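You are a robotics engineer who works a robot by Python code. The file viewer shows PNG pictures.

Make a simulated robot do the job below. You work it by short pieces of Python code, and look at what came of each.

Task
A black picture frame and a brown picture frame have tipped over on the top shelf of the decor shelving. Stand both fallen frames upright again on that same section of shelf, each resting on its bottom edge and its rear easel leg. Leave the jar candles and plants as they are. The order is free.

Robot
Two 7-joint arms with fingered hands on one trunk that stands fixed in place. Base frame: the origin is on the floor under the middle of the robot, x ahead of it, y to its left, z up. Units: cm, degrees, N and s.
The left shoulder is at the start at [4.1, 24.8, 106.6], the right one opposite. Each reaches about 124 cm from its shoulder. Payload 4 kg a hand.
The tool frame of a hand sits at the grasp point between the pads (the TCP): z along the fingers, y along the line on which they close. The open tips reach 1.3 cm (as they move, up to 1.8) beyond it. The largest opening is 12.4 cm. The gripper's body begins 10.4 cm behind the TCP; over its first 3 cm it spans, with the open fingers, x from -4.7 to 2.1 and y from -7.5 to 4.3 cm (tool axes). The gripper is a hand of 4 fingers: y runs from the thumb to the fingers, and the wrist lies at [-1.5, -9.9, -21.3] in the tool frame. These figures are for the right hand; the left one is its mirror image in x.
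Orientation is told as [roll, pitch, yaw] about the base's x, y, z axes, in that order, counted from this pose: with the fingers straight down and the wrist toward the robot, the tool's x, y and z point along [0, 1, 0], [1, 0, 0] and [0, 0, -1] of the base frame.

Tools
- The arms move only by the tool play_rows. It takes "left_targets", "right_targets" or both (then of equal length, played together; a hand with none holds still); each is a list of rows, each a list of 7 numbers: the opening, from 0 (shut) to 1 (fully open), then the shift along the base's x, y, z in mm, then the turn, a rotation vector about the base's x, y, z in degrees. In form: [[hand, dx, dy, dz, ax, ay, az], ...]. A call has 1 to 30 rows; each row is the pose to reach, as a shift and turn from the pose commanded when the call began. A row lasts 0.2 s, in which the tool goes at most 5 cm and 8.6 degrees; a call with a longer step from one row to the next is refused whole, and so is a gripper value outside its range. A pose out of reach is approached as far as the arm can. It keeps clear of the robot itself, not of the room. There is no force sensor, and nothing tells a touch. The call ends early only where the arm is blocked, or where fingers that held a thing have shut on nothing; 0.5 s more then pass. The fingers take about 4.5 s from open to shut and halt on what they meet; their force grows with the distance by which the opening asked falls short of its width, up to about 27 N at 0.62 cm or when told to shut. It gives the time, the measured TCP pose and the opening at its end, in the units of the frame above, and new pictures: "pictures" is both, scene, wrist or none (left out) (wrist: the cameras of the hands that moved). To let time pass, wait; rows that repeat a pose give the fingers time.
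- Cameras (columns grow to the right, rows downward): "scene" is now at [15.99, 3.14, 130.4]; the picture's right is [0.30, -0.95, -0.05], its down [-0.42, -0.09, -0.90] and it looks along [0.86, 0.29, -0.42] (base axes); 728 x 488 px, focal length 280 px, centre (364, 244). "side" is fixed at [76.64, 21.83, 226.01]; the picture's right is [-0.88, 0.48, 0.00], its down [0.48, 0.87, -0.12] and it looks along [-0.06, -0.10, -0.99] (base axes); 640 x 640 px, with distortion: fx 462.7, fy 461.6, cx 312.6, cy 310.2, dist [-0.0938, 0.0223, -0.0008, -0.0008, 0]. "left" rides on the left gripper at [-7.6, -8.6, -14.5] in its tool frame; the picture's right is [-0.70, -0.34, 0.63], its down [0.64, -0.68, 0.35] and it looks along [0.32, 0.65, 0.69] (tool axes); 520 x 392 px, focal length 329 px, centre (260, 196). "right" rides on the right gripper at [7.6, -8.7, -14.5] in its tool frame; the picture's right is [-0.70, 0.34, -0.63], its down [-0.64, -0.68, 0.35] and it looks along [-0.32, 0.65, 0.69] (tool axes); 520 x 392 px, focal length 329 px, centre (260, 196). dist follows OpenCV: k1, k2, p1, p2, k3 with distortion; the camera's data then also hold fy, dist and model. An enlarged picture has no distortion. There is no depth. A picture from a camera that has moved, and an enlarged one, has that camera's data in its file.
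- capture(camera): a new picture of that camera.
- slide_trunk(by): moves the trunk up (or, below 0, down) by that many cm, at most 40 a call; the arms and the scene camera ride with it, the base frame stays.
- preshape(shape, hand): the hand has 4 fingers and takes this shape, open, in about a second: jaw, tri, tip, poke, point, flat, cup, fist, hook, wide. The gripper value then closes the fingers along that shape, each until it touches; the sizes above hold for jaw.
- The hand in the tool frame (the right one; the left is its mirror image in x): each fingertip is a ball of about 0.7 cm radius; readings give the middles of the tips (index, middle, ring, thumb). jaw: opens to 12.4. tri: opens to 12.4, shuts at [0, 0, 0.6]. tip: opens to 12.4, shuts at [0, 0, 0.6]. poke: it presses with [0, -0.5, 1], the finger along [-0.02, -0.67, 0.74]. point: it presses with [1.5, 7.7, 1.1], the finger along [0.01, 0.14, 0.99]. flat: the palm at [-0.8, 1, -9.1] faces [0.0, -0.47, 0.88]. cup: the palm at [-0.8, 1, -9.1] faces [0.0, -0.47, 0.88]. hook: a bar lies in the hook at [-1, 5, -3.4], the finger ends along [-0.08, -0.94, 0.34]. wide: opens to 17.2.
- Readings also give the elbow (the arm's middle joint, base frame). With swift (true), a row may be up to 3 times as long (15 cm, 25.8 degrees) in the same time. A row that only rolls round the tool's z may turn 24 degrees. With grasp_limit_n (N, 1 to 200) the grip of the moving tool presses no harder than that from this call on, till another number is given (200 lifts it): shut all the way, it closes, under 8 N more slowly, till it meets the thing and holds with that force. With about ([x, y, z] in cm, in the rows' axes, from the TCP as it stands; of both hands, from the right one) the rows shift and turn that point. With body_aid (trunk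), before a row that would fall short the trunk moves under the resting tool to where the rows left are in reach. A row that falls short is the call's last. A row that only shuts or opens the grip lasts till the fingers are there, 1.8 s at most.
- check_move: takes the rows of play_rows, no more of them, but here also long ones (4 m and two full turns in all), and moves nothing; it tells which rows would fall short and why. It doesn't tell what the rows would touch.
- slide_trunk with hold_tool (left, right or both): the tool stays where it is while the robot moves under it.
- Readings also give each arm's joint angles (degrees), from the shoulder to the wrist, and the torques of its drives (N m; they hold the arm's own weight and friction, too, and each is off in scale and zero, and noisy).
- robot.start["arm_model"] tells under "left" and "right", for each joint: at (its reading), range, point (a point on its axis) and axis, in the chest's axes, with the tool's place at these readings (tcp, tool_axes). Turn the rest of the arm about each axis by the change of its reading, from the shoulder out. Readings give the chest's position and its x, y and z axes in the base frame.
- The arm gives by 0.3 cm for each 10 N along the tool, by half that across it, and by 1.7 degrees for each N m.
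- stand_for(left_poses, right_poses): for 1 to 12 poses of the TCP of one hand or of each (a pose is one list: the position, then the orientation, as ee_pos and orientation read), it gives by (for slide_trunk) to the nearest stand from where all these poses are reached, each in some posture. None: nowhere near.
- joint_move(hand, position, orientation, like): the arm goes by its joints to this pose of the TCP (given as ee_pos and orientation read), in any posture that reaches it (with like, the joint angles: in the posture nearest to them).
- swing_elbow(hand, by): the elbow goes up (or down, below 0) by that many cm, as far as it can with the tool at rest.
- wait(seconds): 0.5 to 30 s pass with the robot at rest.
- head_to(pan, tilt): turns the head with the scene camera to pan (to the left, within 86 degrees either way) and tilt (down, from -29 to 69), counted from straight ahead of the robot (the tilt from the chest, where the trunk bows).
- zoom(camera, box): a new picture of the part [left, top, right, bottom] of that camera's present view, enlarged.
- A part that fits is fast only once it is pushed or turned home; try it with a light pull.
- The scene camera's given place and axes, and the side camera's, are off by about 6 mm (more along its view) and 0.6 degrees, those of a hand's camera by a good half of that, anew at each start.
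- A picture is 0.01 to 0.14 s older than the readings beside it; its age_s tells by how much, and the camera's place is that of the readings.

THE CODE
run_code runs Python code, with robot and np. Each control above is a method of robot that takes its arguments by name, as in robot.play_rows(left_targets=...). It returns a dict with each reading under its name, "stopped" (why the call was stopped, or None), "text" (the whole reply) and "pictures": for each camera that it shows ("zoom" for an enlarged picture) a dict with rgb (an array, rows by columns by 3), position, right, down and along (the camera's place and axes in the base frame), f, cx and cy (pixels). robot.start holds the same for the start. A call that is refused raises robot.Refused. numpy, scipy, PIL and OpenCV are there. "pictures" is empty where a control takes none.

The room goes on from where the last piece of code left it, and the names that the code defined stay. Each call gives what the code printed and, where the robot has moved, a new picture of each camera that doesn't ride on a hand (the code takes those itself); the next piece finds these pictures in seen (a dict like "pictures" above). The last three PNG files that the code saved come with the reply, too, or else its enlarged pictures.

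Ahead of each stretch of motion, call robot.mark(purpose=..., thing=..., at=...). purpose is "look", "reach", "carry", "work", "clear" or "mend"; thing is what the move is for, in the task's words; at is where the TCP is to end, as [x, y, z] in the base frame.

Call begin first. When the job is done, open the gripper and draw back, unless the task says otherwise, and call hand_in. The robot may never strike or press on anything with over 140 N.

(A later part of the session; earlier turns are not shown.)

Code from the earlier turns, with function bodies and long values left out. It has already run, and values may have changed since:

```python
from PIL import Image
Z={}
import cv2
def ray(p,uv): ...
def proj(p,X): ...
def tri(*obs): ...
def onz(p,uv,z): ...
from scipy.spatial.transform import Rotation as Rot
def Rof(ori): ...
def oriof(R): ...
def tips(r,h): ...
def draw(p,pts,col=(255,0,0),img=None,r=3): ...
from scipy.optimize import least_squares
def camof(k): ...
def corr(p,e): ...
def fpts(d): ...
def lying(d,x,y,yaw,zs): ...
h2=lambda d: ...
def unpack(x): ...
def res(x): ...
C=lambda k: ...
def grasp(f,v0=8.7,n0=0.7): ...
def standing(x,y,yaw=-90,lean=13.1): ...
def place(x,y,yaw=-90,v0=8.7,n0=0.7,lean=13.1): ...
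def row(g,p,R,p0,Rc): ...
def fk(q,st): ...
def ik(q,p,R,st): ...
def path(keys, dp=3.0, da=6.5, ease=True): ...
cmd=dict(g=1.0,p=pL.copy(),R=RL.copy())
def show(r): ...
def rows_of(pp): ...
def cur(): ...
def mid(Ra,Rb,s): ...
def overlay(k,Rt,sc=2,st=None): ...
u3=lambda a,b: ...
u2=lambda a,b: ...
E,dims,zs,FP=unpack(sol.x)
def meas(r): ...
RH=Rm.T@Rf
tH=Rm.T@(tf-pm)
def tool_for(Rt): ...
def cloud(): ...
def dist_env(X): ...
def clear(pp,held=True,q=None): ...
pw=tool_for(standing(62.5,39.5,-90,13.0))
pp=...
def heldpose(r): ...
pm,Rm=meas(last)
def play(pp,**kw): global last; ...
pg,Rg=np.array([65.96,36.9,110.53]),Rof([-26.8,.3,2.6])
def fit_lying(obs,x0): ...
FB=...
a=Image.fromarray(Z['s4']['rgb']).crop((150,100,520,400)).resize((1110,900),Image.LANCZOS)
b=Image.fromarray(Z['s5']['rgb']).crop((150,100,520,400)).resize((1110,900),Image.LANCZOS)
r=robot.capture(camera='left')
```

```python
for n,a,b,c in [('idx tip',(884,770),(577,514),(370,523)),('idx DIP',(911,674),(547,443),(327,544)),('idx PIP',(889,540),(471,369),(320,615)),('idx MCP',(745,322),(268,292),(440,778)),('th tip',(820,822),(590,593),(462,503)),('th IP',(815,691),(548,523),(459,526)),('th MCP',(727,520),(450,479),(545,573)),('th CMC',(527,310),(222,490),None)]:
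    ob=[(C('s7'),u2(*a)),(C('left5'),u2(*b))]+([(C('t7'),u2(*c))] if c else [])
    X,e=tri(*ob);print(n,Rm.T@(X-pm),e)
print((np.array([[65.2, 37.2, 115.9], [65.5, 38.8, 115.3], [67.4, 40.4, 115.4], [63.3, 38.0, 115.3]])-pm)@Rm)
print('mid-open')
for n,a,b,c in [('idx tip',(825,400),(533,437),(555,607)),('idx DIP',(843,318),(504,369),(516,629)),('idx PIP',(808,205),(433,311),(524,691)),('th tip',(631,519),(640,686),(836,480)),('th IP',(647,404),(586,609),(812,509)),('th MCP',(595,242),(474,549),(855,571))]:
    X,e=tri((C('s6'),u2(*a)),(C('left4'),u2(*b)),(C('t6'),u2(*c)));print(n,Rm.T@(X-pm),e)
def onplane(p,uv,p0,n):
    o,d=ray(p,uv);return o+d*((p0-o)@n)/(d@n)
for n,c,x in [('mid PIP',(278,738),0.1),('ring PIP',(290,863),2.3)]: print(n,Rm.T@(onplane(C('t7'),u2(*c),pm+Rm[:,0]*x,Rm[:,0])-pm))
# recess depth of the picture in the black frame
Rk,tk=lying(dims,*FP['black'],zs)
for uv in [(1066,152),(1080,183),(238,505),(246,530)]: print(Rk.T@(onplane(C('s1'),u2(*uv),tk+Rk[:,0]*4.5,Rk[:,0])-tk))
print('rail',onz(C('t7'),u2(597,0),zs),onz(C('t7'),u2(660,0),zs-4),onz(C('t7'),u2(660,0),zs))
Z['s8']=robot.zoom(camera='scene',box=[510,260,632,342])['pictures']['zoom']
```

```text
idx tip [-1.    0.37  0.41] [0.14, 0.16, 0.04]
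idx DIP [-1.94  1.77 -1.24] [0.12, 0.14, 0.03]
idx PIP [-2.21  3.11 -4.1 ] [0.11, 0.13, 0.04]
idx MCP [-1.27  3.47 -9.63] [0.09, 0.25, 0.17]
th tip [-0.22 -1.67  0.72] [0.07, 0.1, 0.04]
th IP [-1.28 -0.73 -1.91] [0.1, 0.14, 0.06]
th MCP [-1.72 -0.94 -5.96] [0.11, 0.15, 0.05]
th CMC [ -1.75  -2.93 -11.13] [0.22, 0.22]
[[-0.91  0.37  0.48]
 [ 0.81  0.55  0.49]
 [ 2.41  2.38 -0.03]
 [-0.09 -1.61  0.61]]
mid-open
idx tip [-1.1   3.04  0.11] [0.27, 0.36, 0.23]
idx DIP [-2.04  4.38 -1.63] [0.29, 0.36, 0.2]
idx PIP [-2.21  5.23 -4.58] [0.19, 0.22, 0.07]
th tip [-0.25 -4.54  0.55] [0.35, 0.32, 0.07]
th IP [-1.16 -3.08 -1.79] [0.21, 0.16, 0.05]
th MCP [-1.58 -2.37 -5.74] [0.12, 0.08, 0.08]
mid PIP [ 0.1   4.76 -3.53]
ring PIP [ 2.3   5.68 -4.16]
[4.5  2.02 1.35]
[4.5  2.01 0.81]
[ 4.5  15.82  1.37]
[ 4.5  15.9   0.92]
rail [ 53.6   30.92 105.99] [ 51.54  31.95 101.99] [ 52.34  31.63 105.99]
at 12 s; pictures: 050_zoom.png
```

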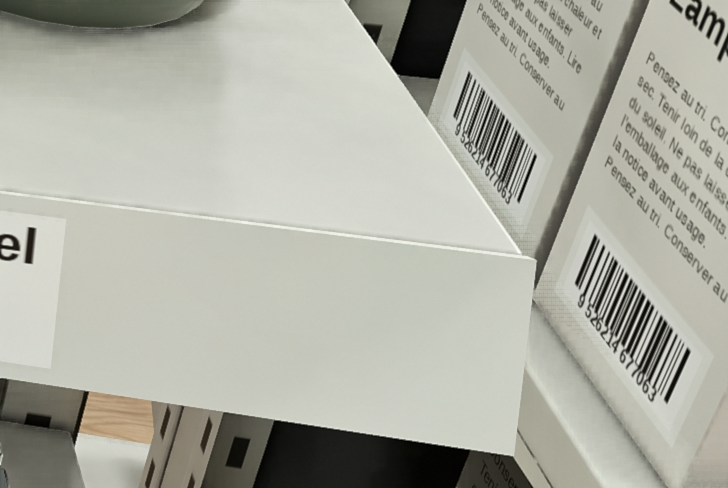

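```python
def hand_spheres(gap):
    ty=gap/2+.7;I=lambda a,b,c:np.array([np.interp(ty,[.7,3.1,7.06],[a[i],b[i],c[i]]) for i in range(3)])
    ch=[[([-1.3,3.5,-9.6],1.15),(I([-1.4,3.4,-4.1],[-1.4,5.2,-4.5],[-.8,6.7,-4.95]),1.1),(I([-1.2,2.1,-1.25],[-1.3,4.4,-1.6],[-.8,7.5,-1.8]),.95),([-.8,ty,.5],.75)],
        [([1,3.6,-9.4],1.15),(I([.9,4.7,-3.5],[.9,6.4,-4],[.9,7.9,-4.8]),1.1),(I([.9,2.6,-.9],[.9,4.9,-1.2],[.9,8,-1.7]),.95),([.9,ty,.5],.75)],
        [([3.55,3,-10],1.15),(I([3.1,4.3,-4],[3.1,6,-4.4],[3.1,7.2,-5.2]),1.1),(I([2.8,2.5,-1.4],[2.8,4.8,-1.7],[2.8,7.7,-2.2]),.95),([2.55,ty,0],.75)],
        [([-.9,-2.9,-11.1],1.6),(I([-.7,-1,-6],[-.6,-1.9,-5.8],[-.3,-4.4,-6.2]),1.25),(I([-.4,-.8,-1.9],[-.3,-2.3,-1.8],[0,-6.4,-2.7]),1),([0,-ty,.55],.75)]]
    X=[];r=[]
    for c in ch:
        for (a,ra),(b,rb) in zip(c[:-1],c[1:]):
            for s in np.linspace(0,1,4): X.append(np.array(a)*(1-s)+np.array(b)*s);r.append(ra*(1-s)+rb*s)
    for a,b in [([-8,-9.5,-15.5],2.6),([1.5,-9.9,-21.3],6),([1.5,-6,-16],4.3)]+[([x,y,z],2) for x in(-.4,1.2,2.7) for y,z in((1.8,-10.6),(-1,-12.2),(-3.5,-13.6))]: X.append(np.array(a,float));r.append(b)
    return np.array(X),np.array(r)
def RA(th): return Rot.from_euler('y',th,degrees=True).as_matrix()@np.array([[0,-1,0],[0,0,-1],[1,0,0]],float).T
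def pinch(Rt,u0=-4.9,v0=6.7,n0=.8,th=11):
    return Rt[0]@np.array([u0,v0,n0])+Rt[1],Rt[0]@RA(th)
def dist_frame(X,Rt):
    L=(X-Rt[1])@Rt[0]-[0,9,.7];d=np.abs(L)-[6.5,9,.7]
    return np.linalg.norm(np.maximum(d,0),axis=1)+np.minimum(d.max(1),0)
def hclear(p,R,gap,frames=()):
    X,r=hand_spheres(gap);X=X@R.T+p
    o={k:round(float((v-r).min()),1) for k,v in dist_env(X).items()}
    for i,F in enumerate(frames): o['f%d'%i]=round(float((dist_frame(X,F)-r).min()),1)
    return o
Lw=lying(dims,*FB,zs);Lk=lying(dims,*FP['black'],zs)
gA=pinch(Lw);preA=pinch(Lw,u0=-12.5,n0=2.2)
print(gA[0],oriof(gA[1]),gA[1][:,2],hclear(*gA,3.6,[Lw]),preA[0],hclear(*preA,3.6,[Lw]))
qn=np.array(last['left_joint angles'])
q2,e,pts=ik([90,85,-58,135,-90,55,55],*preA,last);print(q2,e,pts[3],pts[5])
for s in np.linspace(0,1,13):
    p,R,pts,_=fk(qn+(q2-qn)*s,last);print(p.round(1),hclear(p,R,3.6,[Lw]),hclear(p,R,12.4,[Lw]))
q=q2;prev=(0,*preA)
for k in [gA,pinch(standing(61,37,-90,13)),pinch(standing(61,37,-90,13),u0=-10)]:
    for g,p,R in path([prev,(0,*k)],da=12):
        q,e,pts=ik(q,p,R,last);print(p.round(1),q.round(),round(e,1),pts[3].round(),pts[5].round())
    prev=(0,*k)
P6=lambda k:[float(v) for v in np.r_[k[0],oriof(k[1])]]
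for yaw in(-50,-70):
    print(robot.stand_for(left_poses=[P6(pinch(Lk,u0=-11)),P6(pinch(Lk)),P6(pinch(standing(60,3,yaw,13))),P6(pinch(standing(60,3,yaw,13),u0=-10))])['text'])
```

```text
[ 57.57  34.31 111.78] [  69.38   61.1  -113.3 ] [ 0.98 -0.09 -0.17] {'shelf': 0.7, 'wall': 19.1, 'c0': 35.2, 'c1': 8.4, 'f0': 0.6} [ 49.97  34.95 113.02] {'shelf': 4.8, 'wall': 26.7, 'c0': 38.4, 'c1': 14.5, 'f0': 5.1}
[ 96.1   91.81 -52.75 144.   -85.74  67.33  70.72] 2.2912703415081754 [  5.3   76.89 108.88] [ 31.95  41.01 126.75]
[ 64.2  38.  116.7] {'shelf': 9.2, 'wall': 7.4, 'c0': 40.8, 'c1': 11.1, 'f0': 3.9} {'shelf': 8.7, 'wall': 5.5, 'c0': 40.9, 'c1': 11.7, 'f0': 3.6}
[ 68.3  39.3 120.5] {'shelf': 12.3, 'wall': 5.0, 'c0': 42.7, 'c1': 13.4, 'f0': 7.3} {'shelf': 10.5, 'wall': 2.5, 'c0': 42.8, 'c1': 13.5, 'f0': 5.6}
[ 70.3  39.9 125.7] {'shelf': 16.9, 'wall': 4.6, 'c0': 42.6, 'c1': 15.6, 'f0': 11.7} {'shelf': 13.9, 'wall': 1.8, 'c0': 42.6, 'c1': 14.4, 'f0': 9.1}
[ 69.9  39.4 131.2] {'shelf': 22.0, 'wall': 5.8, 'c0': 42.5, 'c1': 18.0, 'f0': 15.4} {'shelf': 18.2, 'wall': 3.7, 'c0': 42.5, 'c1': 16.1, 'f0': 13.0}
[ 67.6  37.3 135.8] {'shelf': 21.5, 'wall': 8.8, 'c0': 42.4, 'c1': 19.6, 'f0': 14.8} {'shelf': 21.5, 'wall': 9.0, 'c0': 42.4, 'c1': 17.7, 'f0': 14.8}
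[ 63.8  34.  138.4] {'shelf': 20.1, 'wall': 13.2, 'c0': 42.5, 'c1': 19.7, 'f0': 14.2} {'shelf': 20.1, 'wall': 13.1, 'c0': 42.5, 'c1': 18.6, 'f0': 14.2}
[ 59.5  30.2 138.5] {'shelf': 18.5, 'wall': 17.0, 'c0': 39.5, 'c1': 20.0, 'f0': 13.6} {'shelf': 18.5, 'wall': 15.9, 'c0': 39.5, 'c1': 18.5, 'f0': 13.6}
[ 55.5  26.7 136. ] {'shelf': 16.8, 'wall': 20.6, 'c0': 35.6, 'c1': 18.5, 'f0': 13.3} {'shelf': 16.8, 'wall': 18.8, 'c0': 34.7, 'c1': 17.3, 'f0': 13.3}
[ 52.6  24.5 131.5] {'shelf': 15.5, 'wall': 23.4, 'c0': 32.1, 'c1': 15.6, 'f0': 13.3} {'shelf': 15.5, 'wall': 21.2, 'c0': 30.3, 'c1': 15.2, 'f0': 13.3}
[ 50.9  24.2 125.8] {'shelf': 14.9, 'wall': 25.0, 'c0': 30.5, 'c1': 12.7, 'f0': 10.8} {'shelf': 14.9, 'wall': 22.9, 'c0': 28.2, 'c1': 13.2, 'f0': 10.8}
[ 50.5  26.3 120.3] {'shelf': 12.0, 'wall': 25.6, 'c0': 31.3, 'c1': 11.1, 'f0': 6.4} {'shelf': 10.9, 'wall': 23.7, 'c0': 29.0, 'c1': 12.4, 'f0': 7.9}
[ 50.9  30.5 116. ] {'shelf': 7.3, 'wall': 25.5, 'c0': 34.2, 'c1': 11.9, 'f0': 4.5} {'shelf': 5.4, 'wall': 24.1, 'c0': 32.3, 'c1': 12.1, 'f0': 7.0}
[ 51.1  36.4 113.9] {'shelf': 4.9, 'wall': 25.5, 'c0': 39.1, 'c1': 14.3, 'f0': 4.0} {'shelf': 2.5, 'wall': 24.7, 'c0': 37.8, 'c1': 13.7, 'f0': 5.7}
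[ 50.9  34.9 112.9] [ 96.  91. -53. 144. -87.  67.  71.] 1.5 [  6.  77. 109.] [ 33.  41. 126.]
[ 52.7  34.7 112.6] [ 95.  89. -54. 144. -89.  67.  71.] 0.0 [  8.  77. 109.] [ 34.  40. 126.]
[ 54.9  34.5 112.2] [ 94.  87. -55. 142. -91.  67.  71.] 0.0 [ 10.  77. 108.] [ 36.  39. 125.]
[ 56.7  34.4 111.9] [ 93.  85. -56. 140. -93.  67.  71.] 0.0 [ 12.  76. 108.] [ 38.  39. 125.]
[ 57.6  34.3 111.8] [ 93.  84. -56. 140. -93.  67.  71.] 0.0 [ 13.  76. 108.] [ 39.  39. 125.]
[ 57.7  34.6 111.8] [ 93.  85. -56. 140. -95.  66.  67.] 0.0 [ 12.  76. 108.] [ 38.  40. 124.]
[ 58.   35.1 111.9] [ 91.  87. -57. 141. -98.  62.  58.] 0.0 [ 10.  77. 108.] [ 38.  41. 123.]
[ 58.4  35.8 112. ] [  90.   90.  -58.  141. -102.   56.   47.] 0.0 [  7.  77. 108.] [ 38.  42. 121.]
[ 58.7  36.4 112. ] [  88.   93.  -60.  141. -105.   49.   36.] 0.0 [  5.  77. 108.] [ 38.  44. 119.]
[ 59.1  37.1 112.1] [  87.   96.  -62.  140. -107.   42.   25.] 0.0 [  2.  77. 109.] [ 38.  46. 118.]
[ 59.5  37.8 112.2] [  85.   97.  -63.  138. -108.   35.   12.] 0.0 [  1.  77. 109.] [ 38.  48. 116.]
[ 59.8  38.4 112.3] [  84.   99.  -64.  136. -105.   29.   -3.] 0.0 [ -0.  77. 109.] [ 39.  50. 115.]
[ 60.2  39.1 112.4] [ 83.  99. -65. 133. -98.  23. -22.] 0.0 [ -0.  77. 110.] [ 41.  52. 114.]
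[ 60.6  39.8 112.4] [ 82.  99. -65. 130. -85.  19. -48.] 0.0 [ -0.  77. 110.] [ 42.  54. 114.]
[ 60.9  40.4 112.5] [ 84.  98. -68. 127. -66.  18. -77.] 0.0 [  0.  77. 109.] [ 44.  57. 114.]
[ 61.3  41.1 112.6] [  89.   97.  -73.  123.  -50.   20. -104.] 0.0 [  1.  77. 108.] [ 46.  59. 114.]
[ 61.6  41.6 112.7] [  93.   96.  -76.  120.  -41.   24. -122.] 0.0 [  2.  77. 108.] [ 47.  60. 114.]
[ 61.7  41.9 112.7] [  95.   95.  -77.  119.  -38.   25. -129.] 0.0 [  3.  77. 108.] [ 48.  61. 114.]
[ 61.7  42.8 112.7] [  95.   95.  -78.  118.  -37.   26. -131.] 0.0 [  3.  77. 108.] [ 48.  62. 114.]
[ 61.7  44.4 112.7] [  95.   96.  -78.  116.  -34.   28. -133.] 0.0 [  2.  77. 108.] [ 48.  63. 114.]
[ 61.7  46.2 112.7] [  96.   96.  -79.  115.  -32.   30. -136.] 0.0 [  2.  77. 108.] [ 48.  65. 114.]
[ 61.7  47.  112.7] [  96.   97.  -79.  114.  -31.   31. -137.] 0.0 [  2.  77. 108.] [ 48.  66. 114.]
by: -20.0
by: -20.0
at 12 s; pictures: scene, side
```

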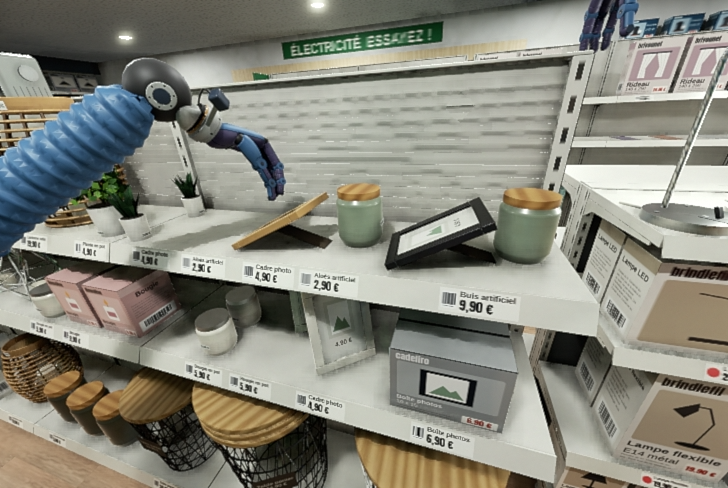

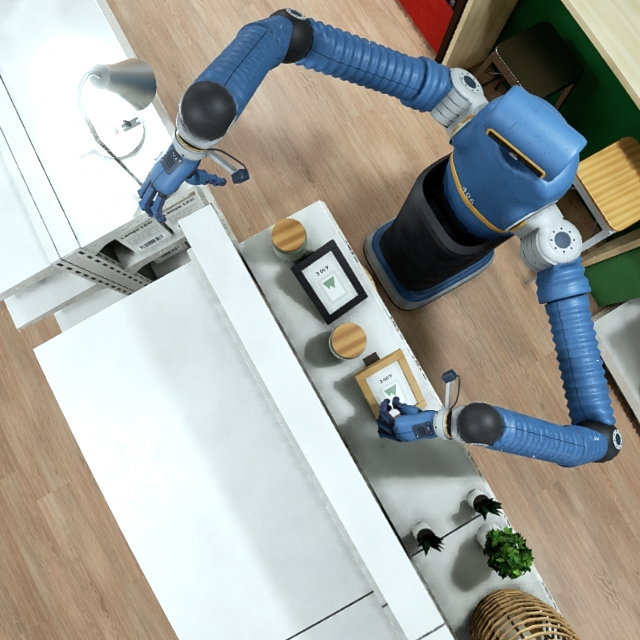

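```python
G=3.6/12.4
out=(G,np.array([56,43,123.]),Rot.from_euler('y',-14,degrees=True).as_matrix()@cmd['R'])
via=(np.array([51,42,118.]),gA[1])
q1,e,_=ik(qn,out[1],out[2],last);q2,e2,pts=ik([95,88,-55,138,-88,65,68],*via,last);print(q1,e,q2,e2,pts[3])
ok=True
for s in np.linspace(0,1,11):
    p,R,pts,_=fk(q1+(q2-q1)*s,last);c=hclear(p,R,8,[Lw]);print(p.round(1),c);ok&=min(c.values())>5
if ok and e<.1 and e2<.1:
    robot.mark(purpose='mend',thing='brown picture frame',at=[float(v) for v in gA[0]])
    last=robot.preshape(shape='jaw',hand='left');show(last);cmd['g']=1.0
    pp=[(G,p,R) for g,p,R in path([cur(),out])]
    play(pp,grasp_limit_n=200)
    last=robot.joint_move(hand='left',position=[float(v) for v in via[0]],orientation=[float(v) for v in oriof(via[1])],like=[float(v) for v in q2]);show(last)
    cmd.update(p=via[0].copy(),R=via[1].copy());print(last['text'])
```

```text
[100.95  86.08 -50.57 121.33  94.65 -68.25  41.72] 9.711035595370607e-05 [ 98.39  96.04 -51.29 137.6  -76.62  69.51  58.19] 0.008815468678787491 [  1.31  76.83 109.  ]
[ 56.  43. 123.] {'shelf': 14.3, 'wall': 15.9, 'c0': 46.6, 'c1': 18.3, 'f0': 11.5}
[ 60.1  44.8 128.2] {'shelf': 18.0, 'wall': 13.3, 'c0': 49.6, 'c1': 21.9, 'f0': 14.9}
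[ 61.4  45.2 134.3] {'shelf': 23.2, 'wall': 13.3, 'c0': 51.2, 'c1': 24.2, 'f0': 20.0}
[ 60.1  43.8 139.7] {'shelf': 26.5, 'wall': 17.1, 'c0': 50.8, 'c1': 26.7, 'f0': 22.8}
[ 57.2  40.5 142.8] {'shelf': 25.0, 'wall': 19.6, 'c0': 50.5, 'c1': 28.1, 'f0': 21.7}
[ 53.7  36.2 142.8] {'shelf': 23.1, 'wall': 22.2, 'c0': 47.3, 'c1': 27.7, 'f0': 20.6}
[ 50.9  32.4 139.6] {'shelf': 21.2, 'wall': 24.3, 'c0': 42.2, 'c1': 25.5, 'f0': 19.7}
[ 49.5  30.4 133.9] {'shelf': 19.7, 'wall': 25.7, 'c0': 37.6, 'c1': 20.6, 'f0': 18.8}
[ 49.4  31.3 127.4] {'shelf': 18.7, 'wall': 25.9, 'c0': 36.1, 'c1': 15.7, 'f0': 11.6}
[ 50.3  35.3 121.6] {'shelf': 11.6, 'wall': 25.5, 'c0': 38.1, 'c1': 14.7, 'f0': 6.9}
[ 51.  42. 118.] {'shelf': 7.2, 'wall': 25.2, 'c0': 44.0, 'c1': 18.0, 'f0': 5.8}
stopped None t 12.7
  left_ee_pos [64.84, 38.2, 116.0]
  left_orientation [-20.9, -5.7, -2.2]
  left_finger_gap 11.68
  left_fingertips [[-0.85, 6.58, 0.56], [0.85, 6.63, 0.47], [2.42, 6.3, 0.19], [0.03, -6.51, 0.28]]
  left_joint angles [99.6, 73.3, -56.3, 114.1, 90.9, -76.5, 46.8]
  left_joint torques [25.55, -0.98, 20.06, -3.7, -1.16, 0.33, 0.39]
  left_elbow [21.83, 73.68, 109.45]
  right_ee_pos [81.39, -18.94, 139.25]
  chest position [0.67, 0.15, 107.15]
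stopped None t 14.7
  left_ee_pos [56.0, 42.89, 123.33]
  left_orientation [-20.1, -19.6, -2.4]
  left_finger_gap 4.16
  left_fingertips [[-0.8, 2.4, 0.37], [0.91, 2.45, 0.47], [2.53, 2.59, -0.03], [0.04, -3.08, 0.72]]
  left_joint angles [100.8, 85.7, -48.9, 121.7, 94.6, -69.4, 42.4]
  left_joint torques [15.37, -1.68, 17.65, -7.2, -0.91, 0.25, 0.28]
  left_elbow [10.6, 76.45, 109.46]
  right_ee_pos [81.36, -18.93, 139.11]
  chest position [0.68, 0.22, 107.17]
  cmd [ 56.  43. 123.] [-20.31 -19.69  -2.43]
stopped None t 19.4
  left_ee_pos [51.08, 42.04, 117.9]
  left_orientation [69.1, 61.1, -113.5]
  left_finger_gap 3.69
  left_fingertips [[-0.79, 2.51, 0.37], [0.91, 2.45, 0.47], [2.53, 2.59, -0.03], [0.02, -2.56, 0.73]]
  left_joint angles [50.7, 120.0, -16.7, 137.8, -60.8, 43.8, 46.1]
  left_joint torques [3.12, 25.77, 15.16, -13.0, -0.65, -1.04, 0.22]
  left_elbow [-10.23, 70.34, 127.46]
  right_ee_pos [81.33, -18.94, 139.14]
  chest position [0.44, 0.2, 107.07]
time_s: 19.4
left_ee_pos: [51.08, 42.04, 117.9]
left_orientation: [69.1, 61.1, -113.5]
left_finger_gap: 3.69
left_shape: jaw
left_fingertips: [[-0.79, 2.51, 0.37], [0.91, 2.45, 0.47], [2.53, 2.59, -0.03], [0.02, -2.56, 0.73]]
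left_joint angles: [50.7, 120.0, -16.7, 137.8, -60.8, 43.8, 46.1]
left_joint torques: [3.12, 25.77, 15.16, -13.0, -0.65, -1.04, 0.22]
left_elbow: [-10.23, 70.34, 127.46]
right_ee_pos: [81.33, -18.94, 139.14]
right_orientation: [-0.1, 0.1, 0.0]
right_finger_gap: 12.38
right_shape: jaw
right_fingertips: [[0.83, 6.92, 0.5], [-0.95, 6.94, 0.48], [-2.69, 6.97, -0.02], [0.01, -6.91, 0.05]]
right_joint angles: [128.7, 29.5, -73.8, 69.8, -100.2, 99.9, -141.5]
right_joint torques: [44.74, -7.92, 12.59, -0.85, -0.51, -0.49, 0.09]
right_elbow: [43.88, -47.46, 131.12]
trunk travel left (down, up): [-23.1, 24.7]
chest position: [0.44, 0.2, 107.07]
chest axes: [[0.9885, -0.0003, -0.1511], [0.0, 1.0, -0.0018], [0.1511, 0.0018, 0.9885]]
head pan, tilt: [17.6, 16.7]
at 19 s; pictures: scene, side
```

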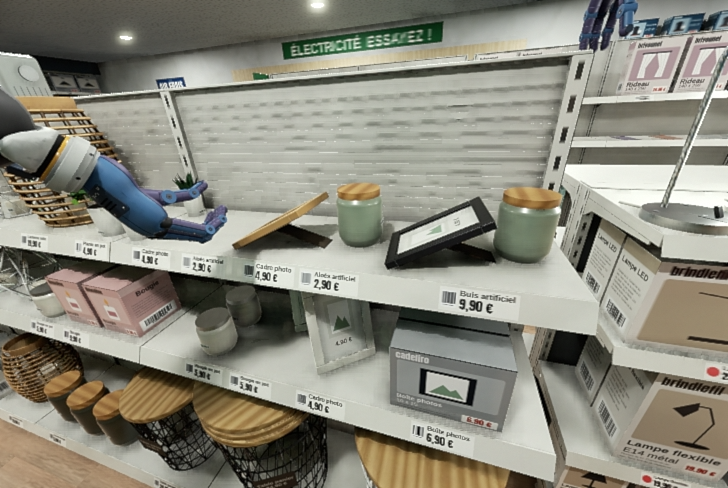

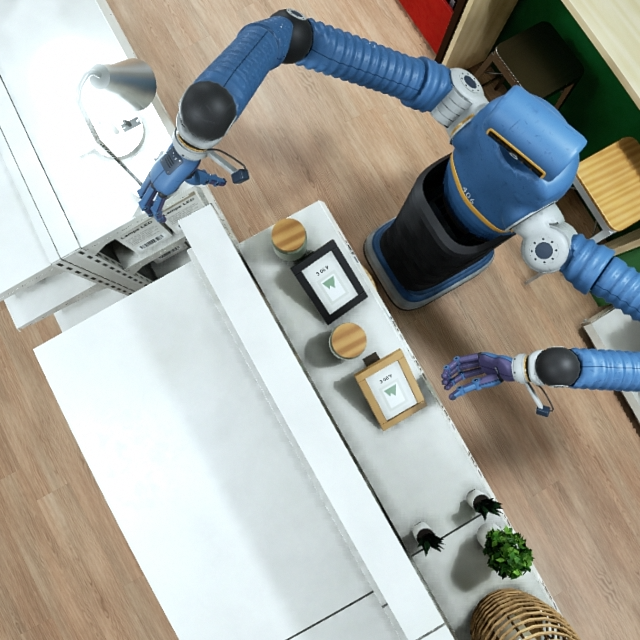

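```python
Z['left6']=robot.capture(camera='left')['pictures']['left']
Z['s9']=robot.zoom(camera='scene',box=[85,150,245,257])['pictures']['zoom']
Z['t9']=robot.zoom(camera='side',box=[425,320,531,426])['pictures']['zoom']
def ovh(k,Rt,sc,gap):
    im=np.array(overlay(k,Rt,sc));p=C(k);a,R=meas(last);X,r=hand_spheres(gap);X=X@R.T+a
    for i in [j for j in range(48) if j%4==0 or j%12==11]:
        cv2.circle(im,tuple(int(round(v)) for v in (proj(p,X[i])[0]+.5)*sc-.5),int(sc*p['f']*r[i]/((X[i]-p['position'])@p['along'])),(0,255,0),1,cv2.LINE_AA)
    return Image.fromarray(im)
overlay('left6',Lw,2,last).save('a.png');ovh('s9',None,2,3.6).save('b.png');ovh('t9',None,2,3.6).save('c.png')
for yaw in (-60,-90):
    q=np.array(last['left_joint angles']);prev=cur();allp=[]
    for k in [pinch(Lw,u0=-9,n0=1.3),gA,pinch(standing(62,38,yaw,13)),pinch(standing(62,38,yaw,13),u0=-10)]:
        for g,p,R in path([prev,(G,*k)],dp=6,da=8.5,ease=False):
            q,e,pts=ik(q,p,R,last);print(p.round(1),q.round(),round(e,1),pts[3].round(),pts[5].round());allp.append((g,p,R))
        prev=(G,*k)
    print(len(allp),robot.check_move(left_targets=rows_of(allp))['text'])
```

```text
[ 52.2  38.3 115.1] [ 40. 121. -11. 141. -68.  37.  55.] 0.0 [ -7.  70. 131.] [ 33.  43. 128.]
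[ 53.5  34.5 112.2] [ 29. 124.  -4. 143. -77.  30.  66.] 0.0 [ -3.  68. 135.] [ 34.  39. 125.]
[ 57.6  34.3 111.8] [ 20. 125.   1. 139. -80.  28.  68.] 0.0 [  1.  67. 137.] [ 39.  39. 125.]
[ 57.8  34.9 111.8] [ 20. 126.  -1. 140. -87.  27.  66.] 0.0 [  1.  67. 138.] [ 38.  39. 124.]
[ 57.9  35.5 111.9] [ 21. 127.  -3. 141. -94.  26.  64.] 0.0 [  1.  66. 138.] [ 38.  40. 123.]
[ 58.1  36.1 112. ] [  21.  128.   -5.  141. -102.   26.   63.] 0.0 [  0.  66. 138.] [ 37.  40. 122.]
[ 58.3  36.7 112. ] [  22.  127.   -7.  142. -110.   26.   62.] 0.0 [  0.  67. 138.] [ 37.  41. 122.]
[ 58.5  37.3 112.1] [  23.  126.   -8.  142. -118.   27.   59.] 0.0 [ -0.  67. 137.] [ 37.  41. 121.]
[ 58.7  37.9 112.2] [  24.  124.  -11.  142. -125.   28.   56.] 0.0 [ -0.  68. 135.] [ 37.  42. 120.]
[ 58.9  38.5 112.2] [  25.  123.  -13.  142. -132.   28.   52.] 0.0 [ -1.  69. 134.] [ 37.  43. 119.]
[ 59.1  39.1 112.3] [  26.  122.  -16.  142. -139.   28.   48.] 0.0 [ -1.  70. 133.] [ 37.  44. 118.]
[ 59.2  39.6 112.4] [  28.  121.  -18.  141. -146.   27.   44.] 0.0 [ -2.  70. 132.] [ 37.  45. 117.]
[ 59.4  40.2 112.4] [  30.  119.  -21.  140. -152.   26.   41.] 0.0 [ -2.  71. 131.] [ 37.  46. 116.]
[ 59.6  40.8 112.5] [  31.  118.  -24.  139. -159.   25.   37.] 0.0 [ -2.  71. 129.] [ 37.  48. 116.]
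[ 59.8  41.4 112.6] [  34.  117.  -27.  138. -164.   23.   32.] 0.0 [ -3.  72. 128.] [ 38.  49. 115.]
[ 60.   42.  112.6] [  39.  113.  -31.  137. -164.   22.   20.] 0.0 [ -3.  73. 124.] [ 38.  51. 115.]
[ 60.2  42.6 112.7] [  45.  110.  -35.  135. -164.   19.    9.] 0.0 [ -3.  74. 121.] [ 39.  52. 114.]
[ 57.6  47.  112.7] [  56.  114.  -47.  134. -164.   12.    8.] 0.0 [ -8.  73. 121.] [ 36.  57. 114.]
18 every row is in reach
left fingertips at the last pose, as now bent (base frame): [[59.9, 48.4, 112.9], [59.6, 48.1, 111.2], [59.0, 48.4, 109.7], [56.2, 44.8, 113.2]]
[ 52.2  38.3 115.1] [ 40. 121. -11. 141. -68.  37.  55.] 0.0 [ -7.  70. 131.] [ 33.  43. 128.]
[ 53.5  34.5 112.2] [ 29. 124.  -4. 143. -77.  30.  66.] 0.0 [ -3.  68. 135.] [ 34.  39. 125.]
[ 57.6  34.3 111.8] [ 20. 125.   1. 139. -80.  28.  68.] 0.0 [  1.  67. 137.] [ 39.  39. 125.]
[ 57.9  34.8 111.8] [ 21. 125.  -2. 140. -87.  25.  65.] 0.0 [  1.  68. 136.] [ 38.  40. 124.]
[ 58.2  35.4 111.9] [ 22. 124.  -5. 141. -94.  23.  62.] 0.0 [  0.  68. 135.] [ 38.  41. 122.]
[ 58.5  35.9 111.9] [  23.  123.   -8.  141. -101.   22.   59.] 0.0 [  0.  69. 134.] [ 38.  42. 121.]
[ 58.9  36.5 112. ] [  25.  121.  -11.  140. -108.   20.   55.] 0.0 [ -0.  70. 133.] [ 38.  43. 120.]
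[ 59.2  37.  112.1] [  26.  120.  -14.  140. -114.   18.   51.] 0.0 [ -1.  70. 132.] [ 38.  45. 119.]
[ 59.5  37.5 112.1] [  28.  118.  -17.  139. -120.   16.   46.] 0.0 [ -1.  71. 130.] [ 38.  46. 118.]
[ 59.8  38.1 112.2] [  29.  117.  -20.  138. -125.   13.   41.] 0.0 [ -1.  72. 129.] [ 39.  48. 117.]
[ 60.1  38.6 112.2] [  30.  116.  -22.  136. -130.    9.   36.] 0.0 [ -1.  72. 128.] [ 39.  49. 116.]
[ 60.5  39.1 112.3] [  30.  116.  -24.  135. -135.    6.   32.] 0.0 [ -1.  72. 128.] [ 40.  51. 115.]
[ 60.8  39.7 112.4] [  30.  115.  -25.  132. -139.    2.   27.] 0.0 [ -1.  73. 127.] [ 41.  53. 114.]
[ 61.1  40.2 112.4] [  30.  114.  -26.  130. -144.   -2.   23.] 0.0 [ -0.  73. 126.] [ 42.  54. 114.]
[ 61.4  40.8 112.5] [  29.  113.  -26.  128. -148.   -6.   19.] 0.0 [  0.  73. 125.] [ 43.  56. 114.]
[ 61.8  41.3 112.5] [  28.  112.  -25.  125. -152.  -10.   15.] 0.0 [  1.  74. 125.] [ 45.  58. 114.]
[ 62.1  41.8 112.6] [  27.  111.  -24.  122. -156.  -15.   11.] 0.0 [  1.  74. 124.] [ 46.  59. 114.]
[ 62.4  42.4 112.6] [  25.  110.  -22.  119. -160.  -19.    7.] 0.0 [  2.  74. 123.] [ 47.  61. 114.]
[ 62.7  42.9 112.7] [  23.  109.  -19.  116. -164.  -23.    3.] 0.0 [  3.  75. 123.] [ 49.  62. 114.]
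[ 62.7  48.  112.7] [  26.  109.  -24.  112. -164.  -29.    3.] 0.0 [  2.  74. 123.] [ 49.  67. 114.]
20 every row is in reach
left fingertips at the last pose, as now bent (base frame): [[65.4, 48.1, 112.9], [65.0, 48.0, 111.2], [64.7, 48.5, 109.7], [60.4, 46.8, 113.2]]
at 19 s; pictures: scene, side, a.png, b.png, c.png
```

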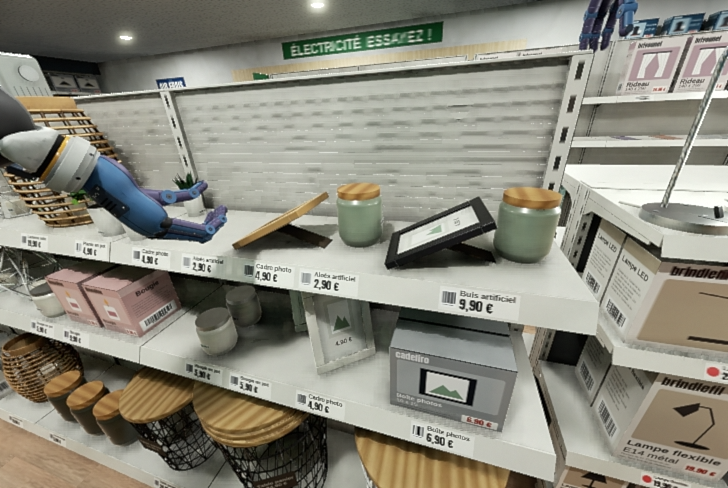

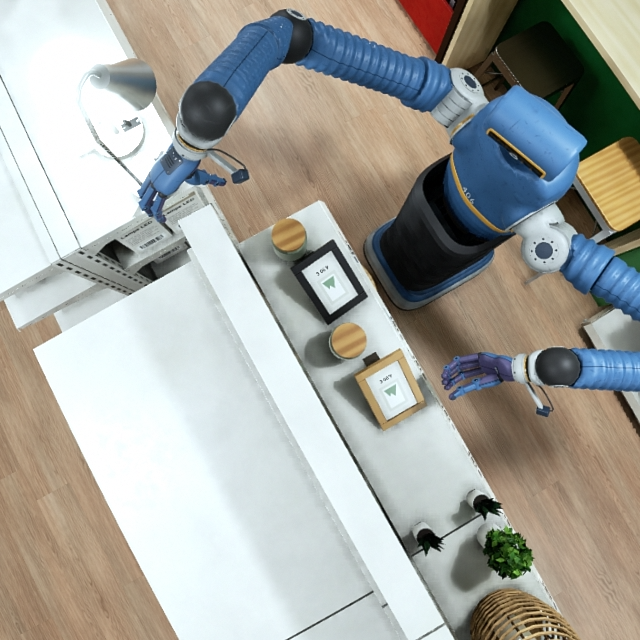

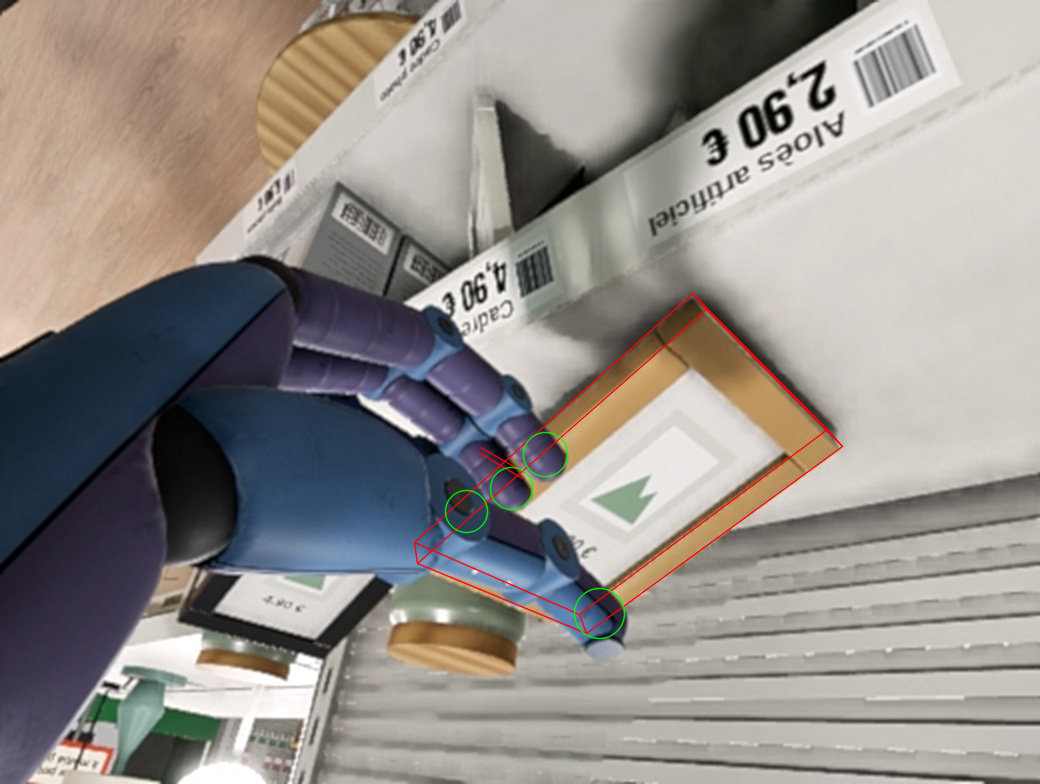

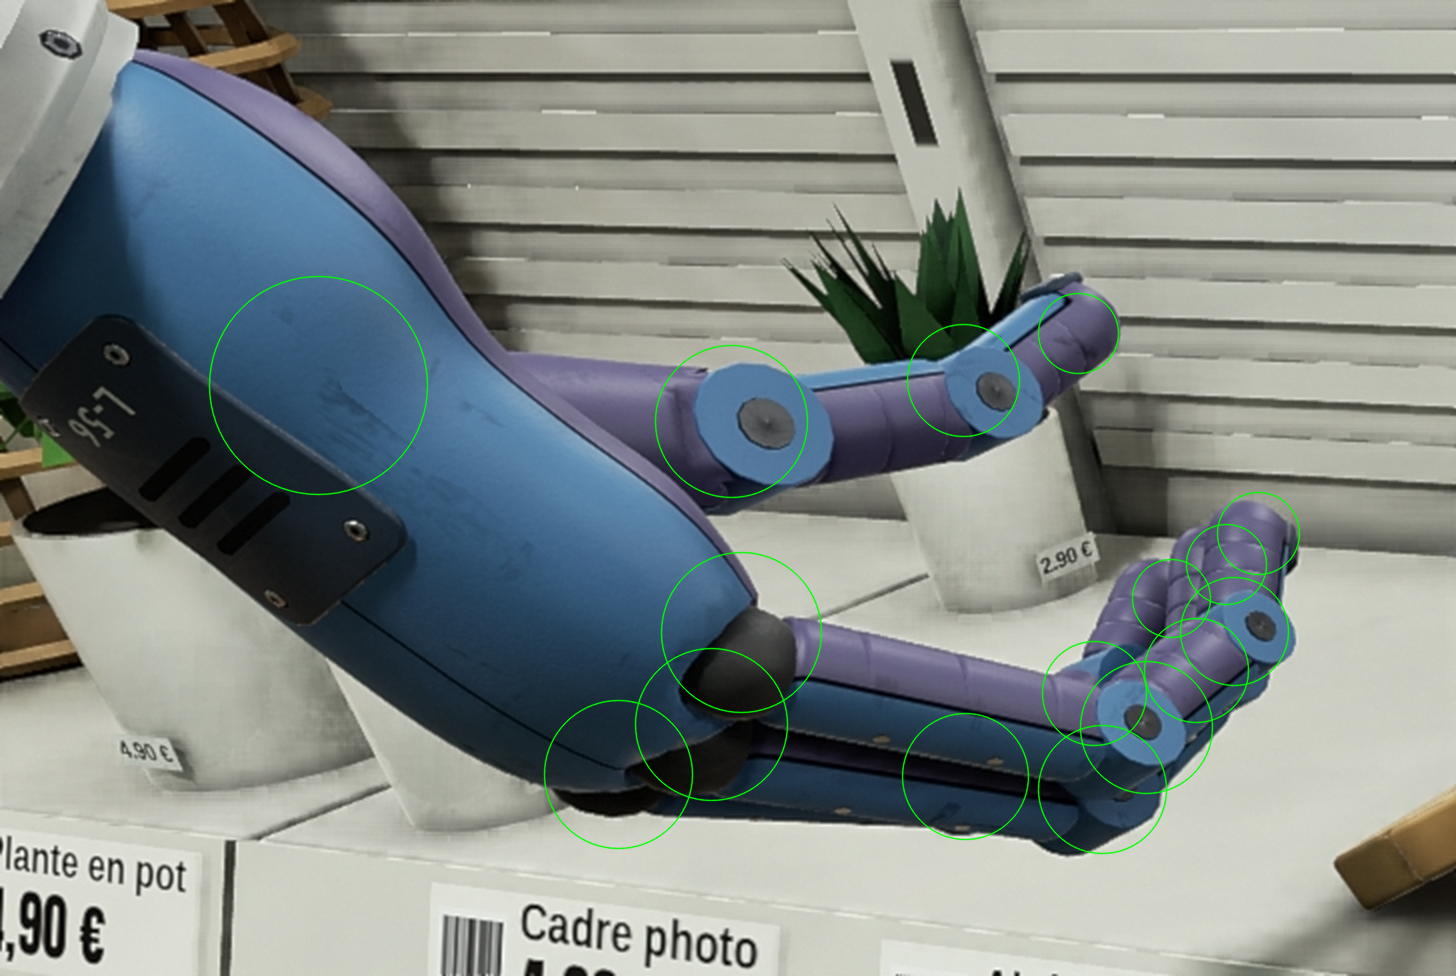

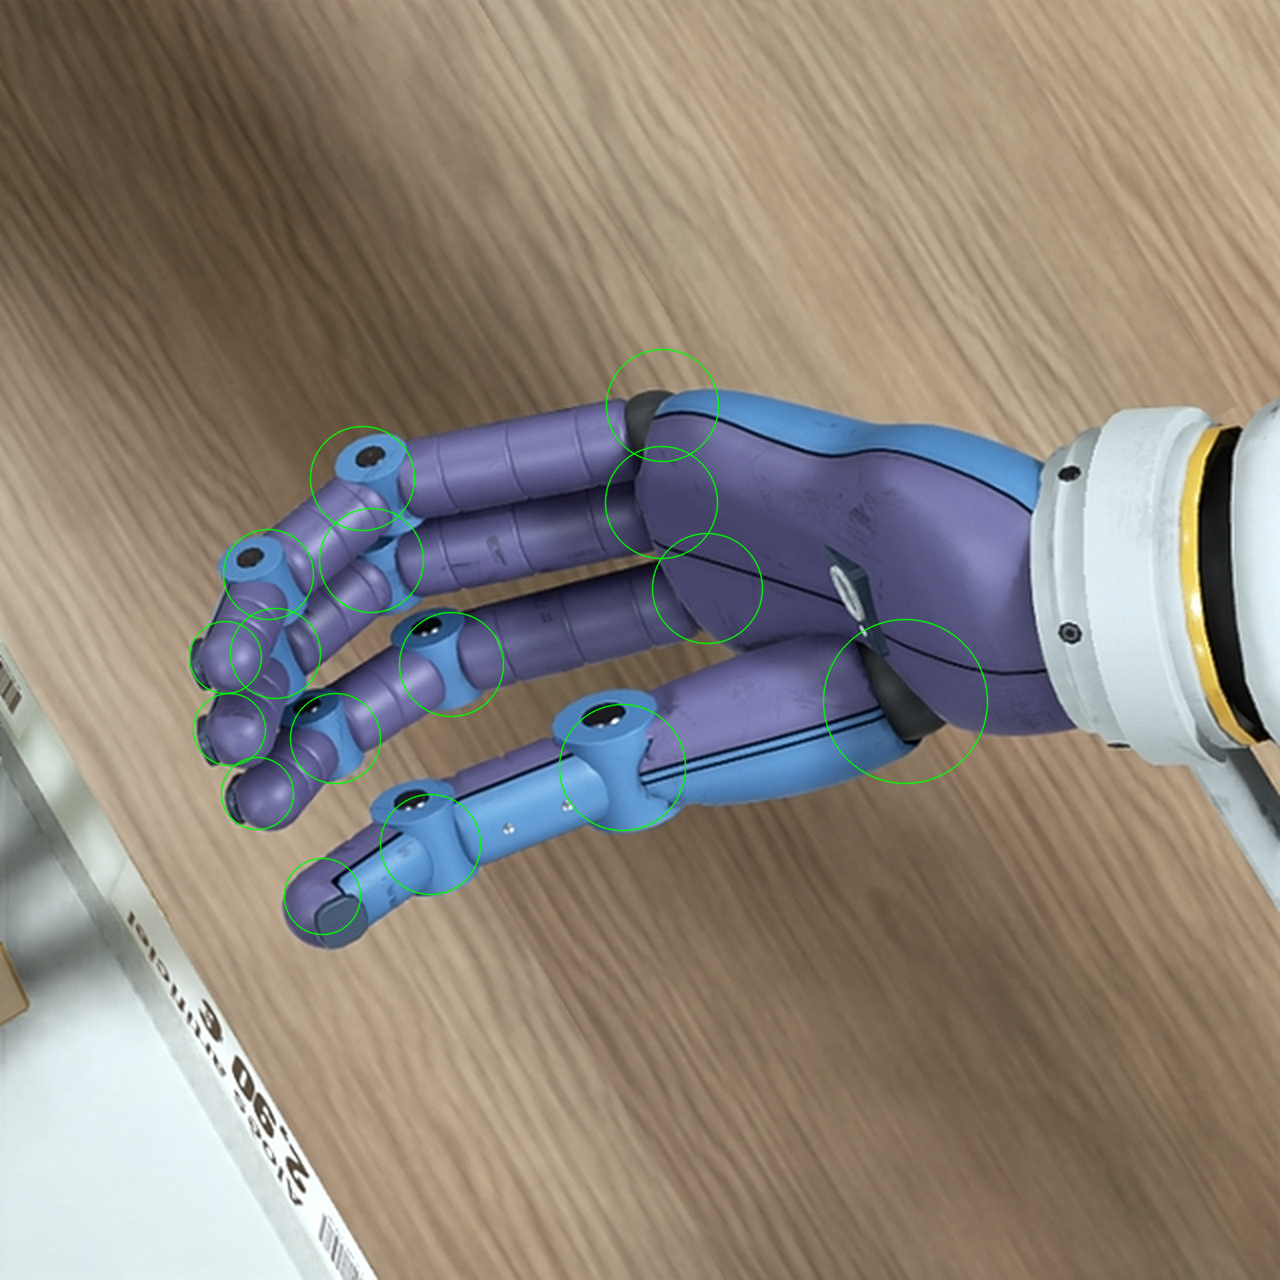

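```python
pm,Rm=meas(last)
for n,a,c in [('th IP',(995,391),(410,800)),('th MCP',(766,423),(603,715)),('th tip',(1080,325),(322,900))]:
    X,e=tri((C('s9'),u2(*a)),(C('t9'),u2(*c)));print(n,Rm.T@(X-pm),e)
def pinch(Rt,u0=-4.85,v0=7.8,n0=.9,th=18):
    return Rt[0]@np.array([u0,v0,n0])+Rt[1],Rt[0]@RA(th)
gA=pinch(Lw);preA=pinch(Lw,u0=-8.8,n0=1.15)
pp=path([cur(),(G,*pinch(Lw,u0=-10.3,v0=8.2,n0=3)),(G,*preA)],dp=2.5)
for g,p,R in pp: print(p,hclear(p,R,3.7,[Lw]))
ck=robot.check_move(left_targets=rows_of(pp));print(ck['text'])
if ck['text'].startswith('every'):
    robot.mark(purpose='reach',thing='brown picture frame',at=[float(v) for v in gA[0]])
    play(pp)
cnt=[10]
def look(Rt,X,hw=75,tw=53):
    cnt[0]+=1;i=str(cnt[0])
    Z['left'+i]=robot.capture(camera='left')['pictures']['left']
    s=robot.capture(camera='scene')['pictures']['scene'];u,v=proj(s,X)[0]
    Z['s'+i]=robot.zoom(camera='scene',box=[int(u-hw),int(v-hw*.67),int(u+hw),int(v+hw*.67)])['pictures']['zoom']
    u,v=proj(Z['t0'],X)[0]
    Z['t'+i]=robot.zoom(camera='side',box=[int(u-tw),int(v-tw),int(u+tw),int(v+tw)])['pictures']['zoom']
    overlay('left'+i,Rt,2,last).save('a.png');overlay('s'+i,Rt,2,last).save('b.png');overlay('t'+i,Rt,2,last).save('c.png');print('pics',i)
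look(Lw,gA[0])
print((tips(last,'left')-Lw[1])@Lw[0])
```

```text
th IP [ 0.41 -1.38 -1.88] [0.03, 0.03]
th MCP [ 0.35 -1.23 -5.98] [0.02, 0.02]
th tip [ 0.04 -2.65  0.62] [0.02, 0.02]
[ 51.02  41.22 117.37] {'shelf': 8.0, 'wall': 25.5, 'c0': 43.8, 'c1': 17.9, 'f0': 6.3}
[ 51.18  39.78 116.14] {'shelf': 7.0, 'wall': 25.3, 'c0': 42.5, 'c1': 16.8, 'f0': 5.1}
[ 51.56  38.18 114.65] {'shelf': 5.6, 'wall': 24.8, 'c0': 41.0, 'c1': 15.5, 'f0': 4.1}
[ 52.1   36.8  113.22] {'shelf': 4.1, 'wall': 24.2, 'c0': 39.5, 'c1': 14.2, 'f0': 3.4}
[ 53.01  35.86 112.12] {'shelf': 2.7, 'wall': 23.3, 'c0': 38.3, 'c1': 12.9, 'f0': 2.4}
[ 53.67  35.46 111.59] {'shelf': 2.0, 'wall': 22.7, 'c0': 37.7, 'c1': 12.1, 'f0': 1.5}
every row is in reach
left fingertips at the last pose, as now bent (base frame): [[53.3, 35.0, 109.0], [53.4, 33.5, 109.7], [52.9, 32.1, 110.5], [55.1, 36.5, 113.6]]
stopped None t 21.1
  left_ee_pos [53.57, 35.35, 111.58]
  left_orientation [58.7, 58.3, -125.8]
  left_finger_gap 3.69
  left_fingertips [[-0.79, 2.51, 0.37], [0.91, 2.45, 0.47], [2.53, 2.59, -0.03], [0.02, -2.56, 0.73]]
  left_joint angles [30.9, 119.7, -3.7, 140.2, -65.3, 39.3, 53.8]
  left_joint torques [7.96, 27.9, 15.97, -12.32, -0.52, -0.94, 0.18]
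  left_elbow [-2.38, 69.95, 131.69]
  right_ee_pos [81.35, -18.84, 139.17]
  chest position [0.47, 0.18, 107.07]
  cmd [ 53.67  35.46 111.59] [  58.65   58.02 -125.74]
pics 11
[[-9.32  8.51 -1.41]
 [-9.21  6.81 -1.39]
 [-9.73  5.19 -1.37]
 [-7.42  7.68  3.31]]
at 21 s; pictures: scene, side, a.png, b.png, c.png
```

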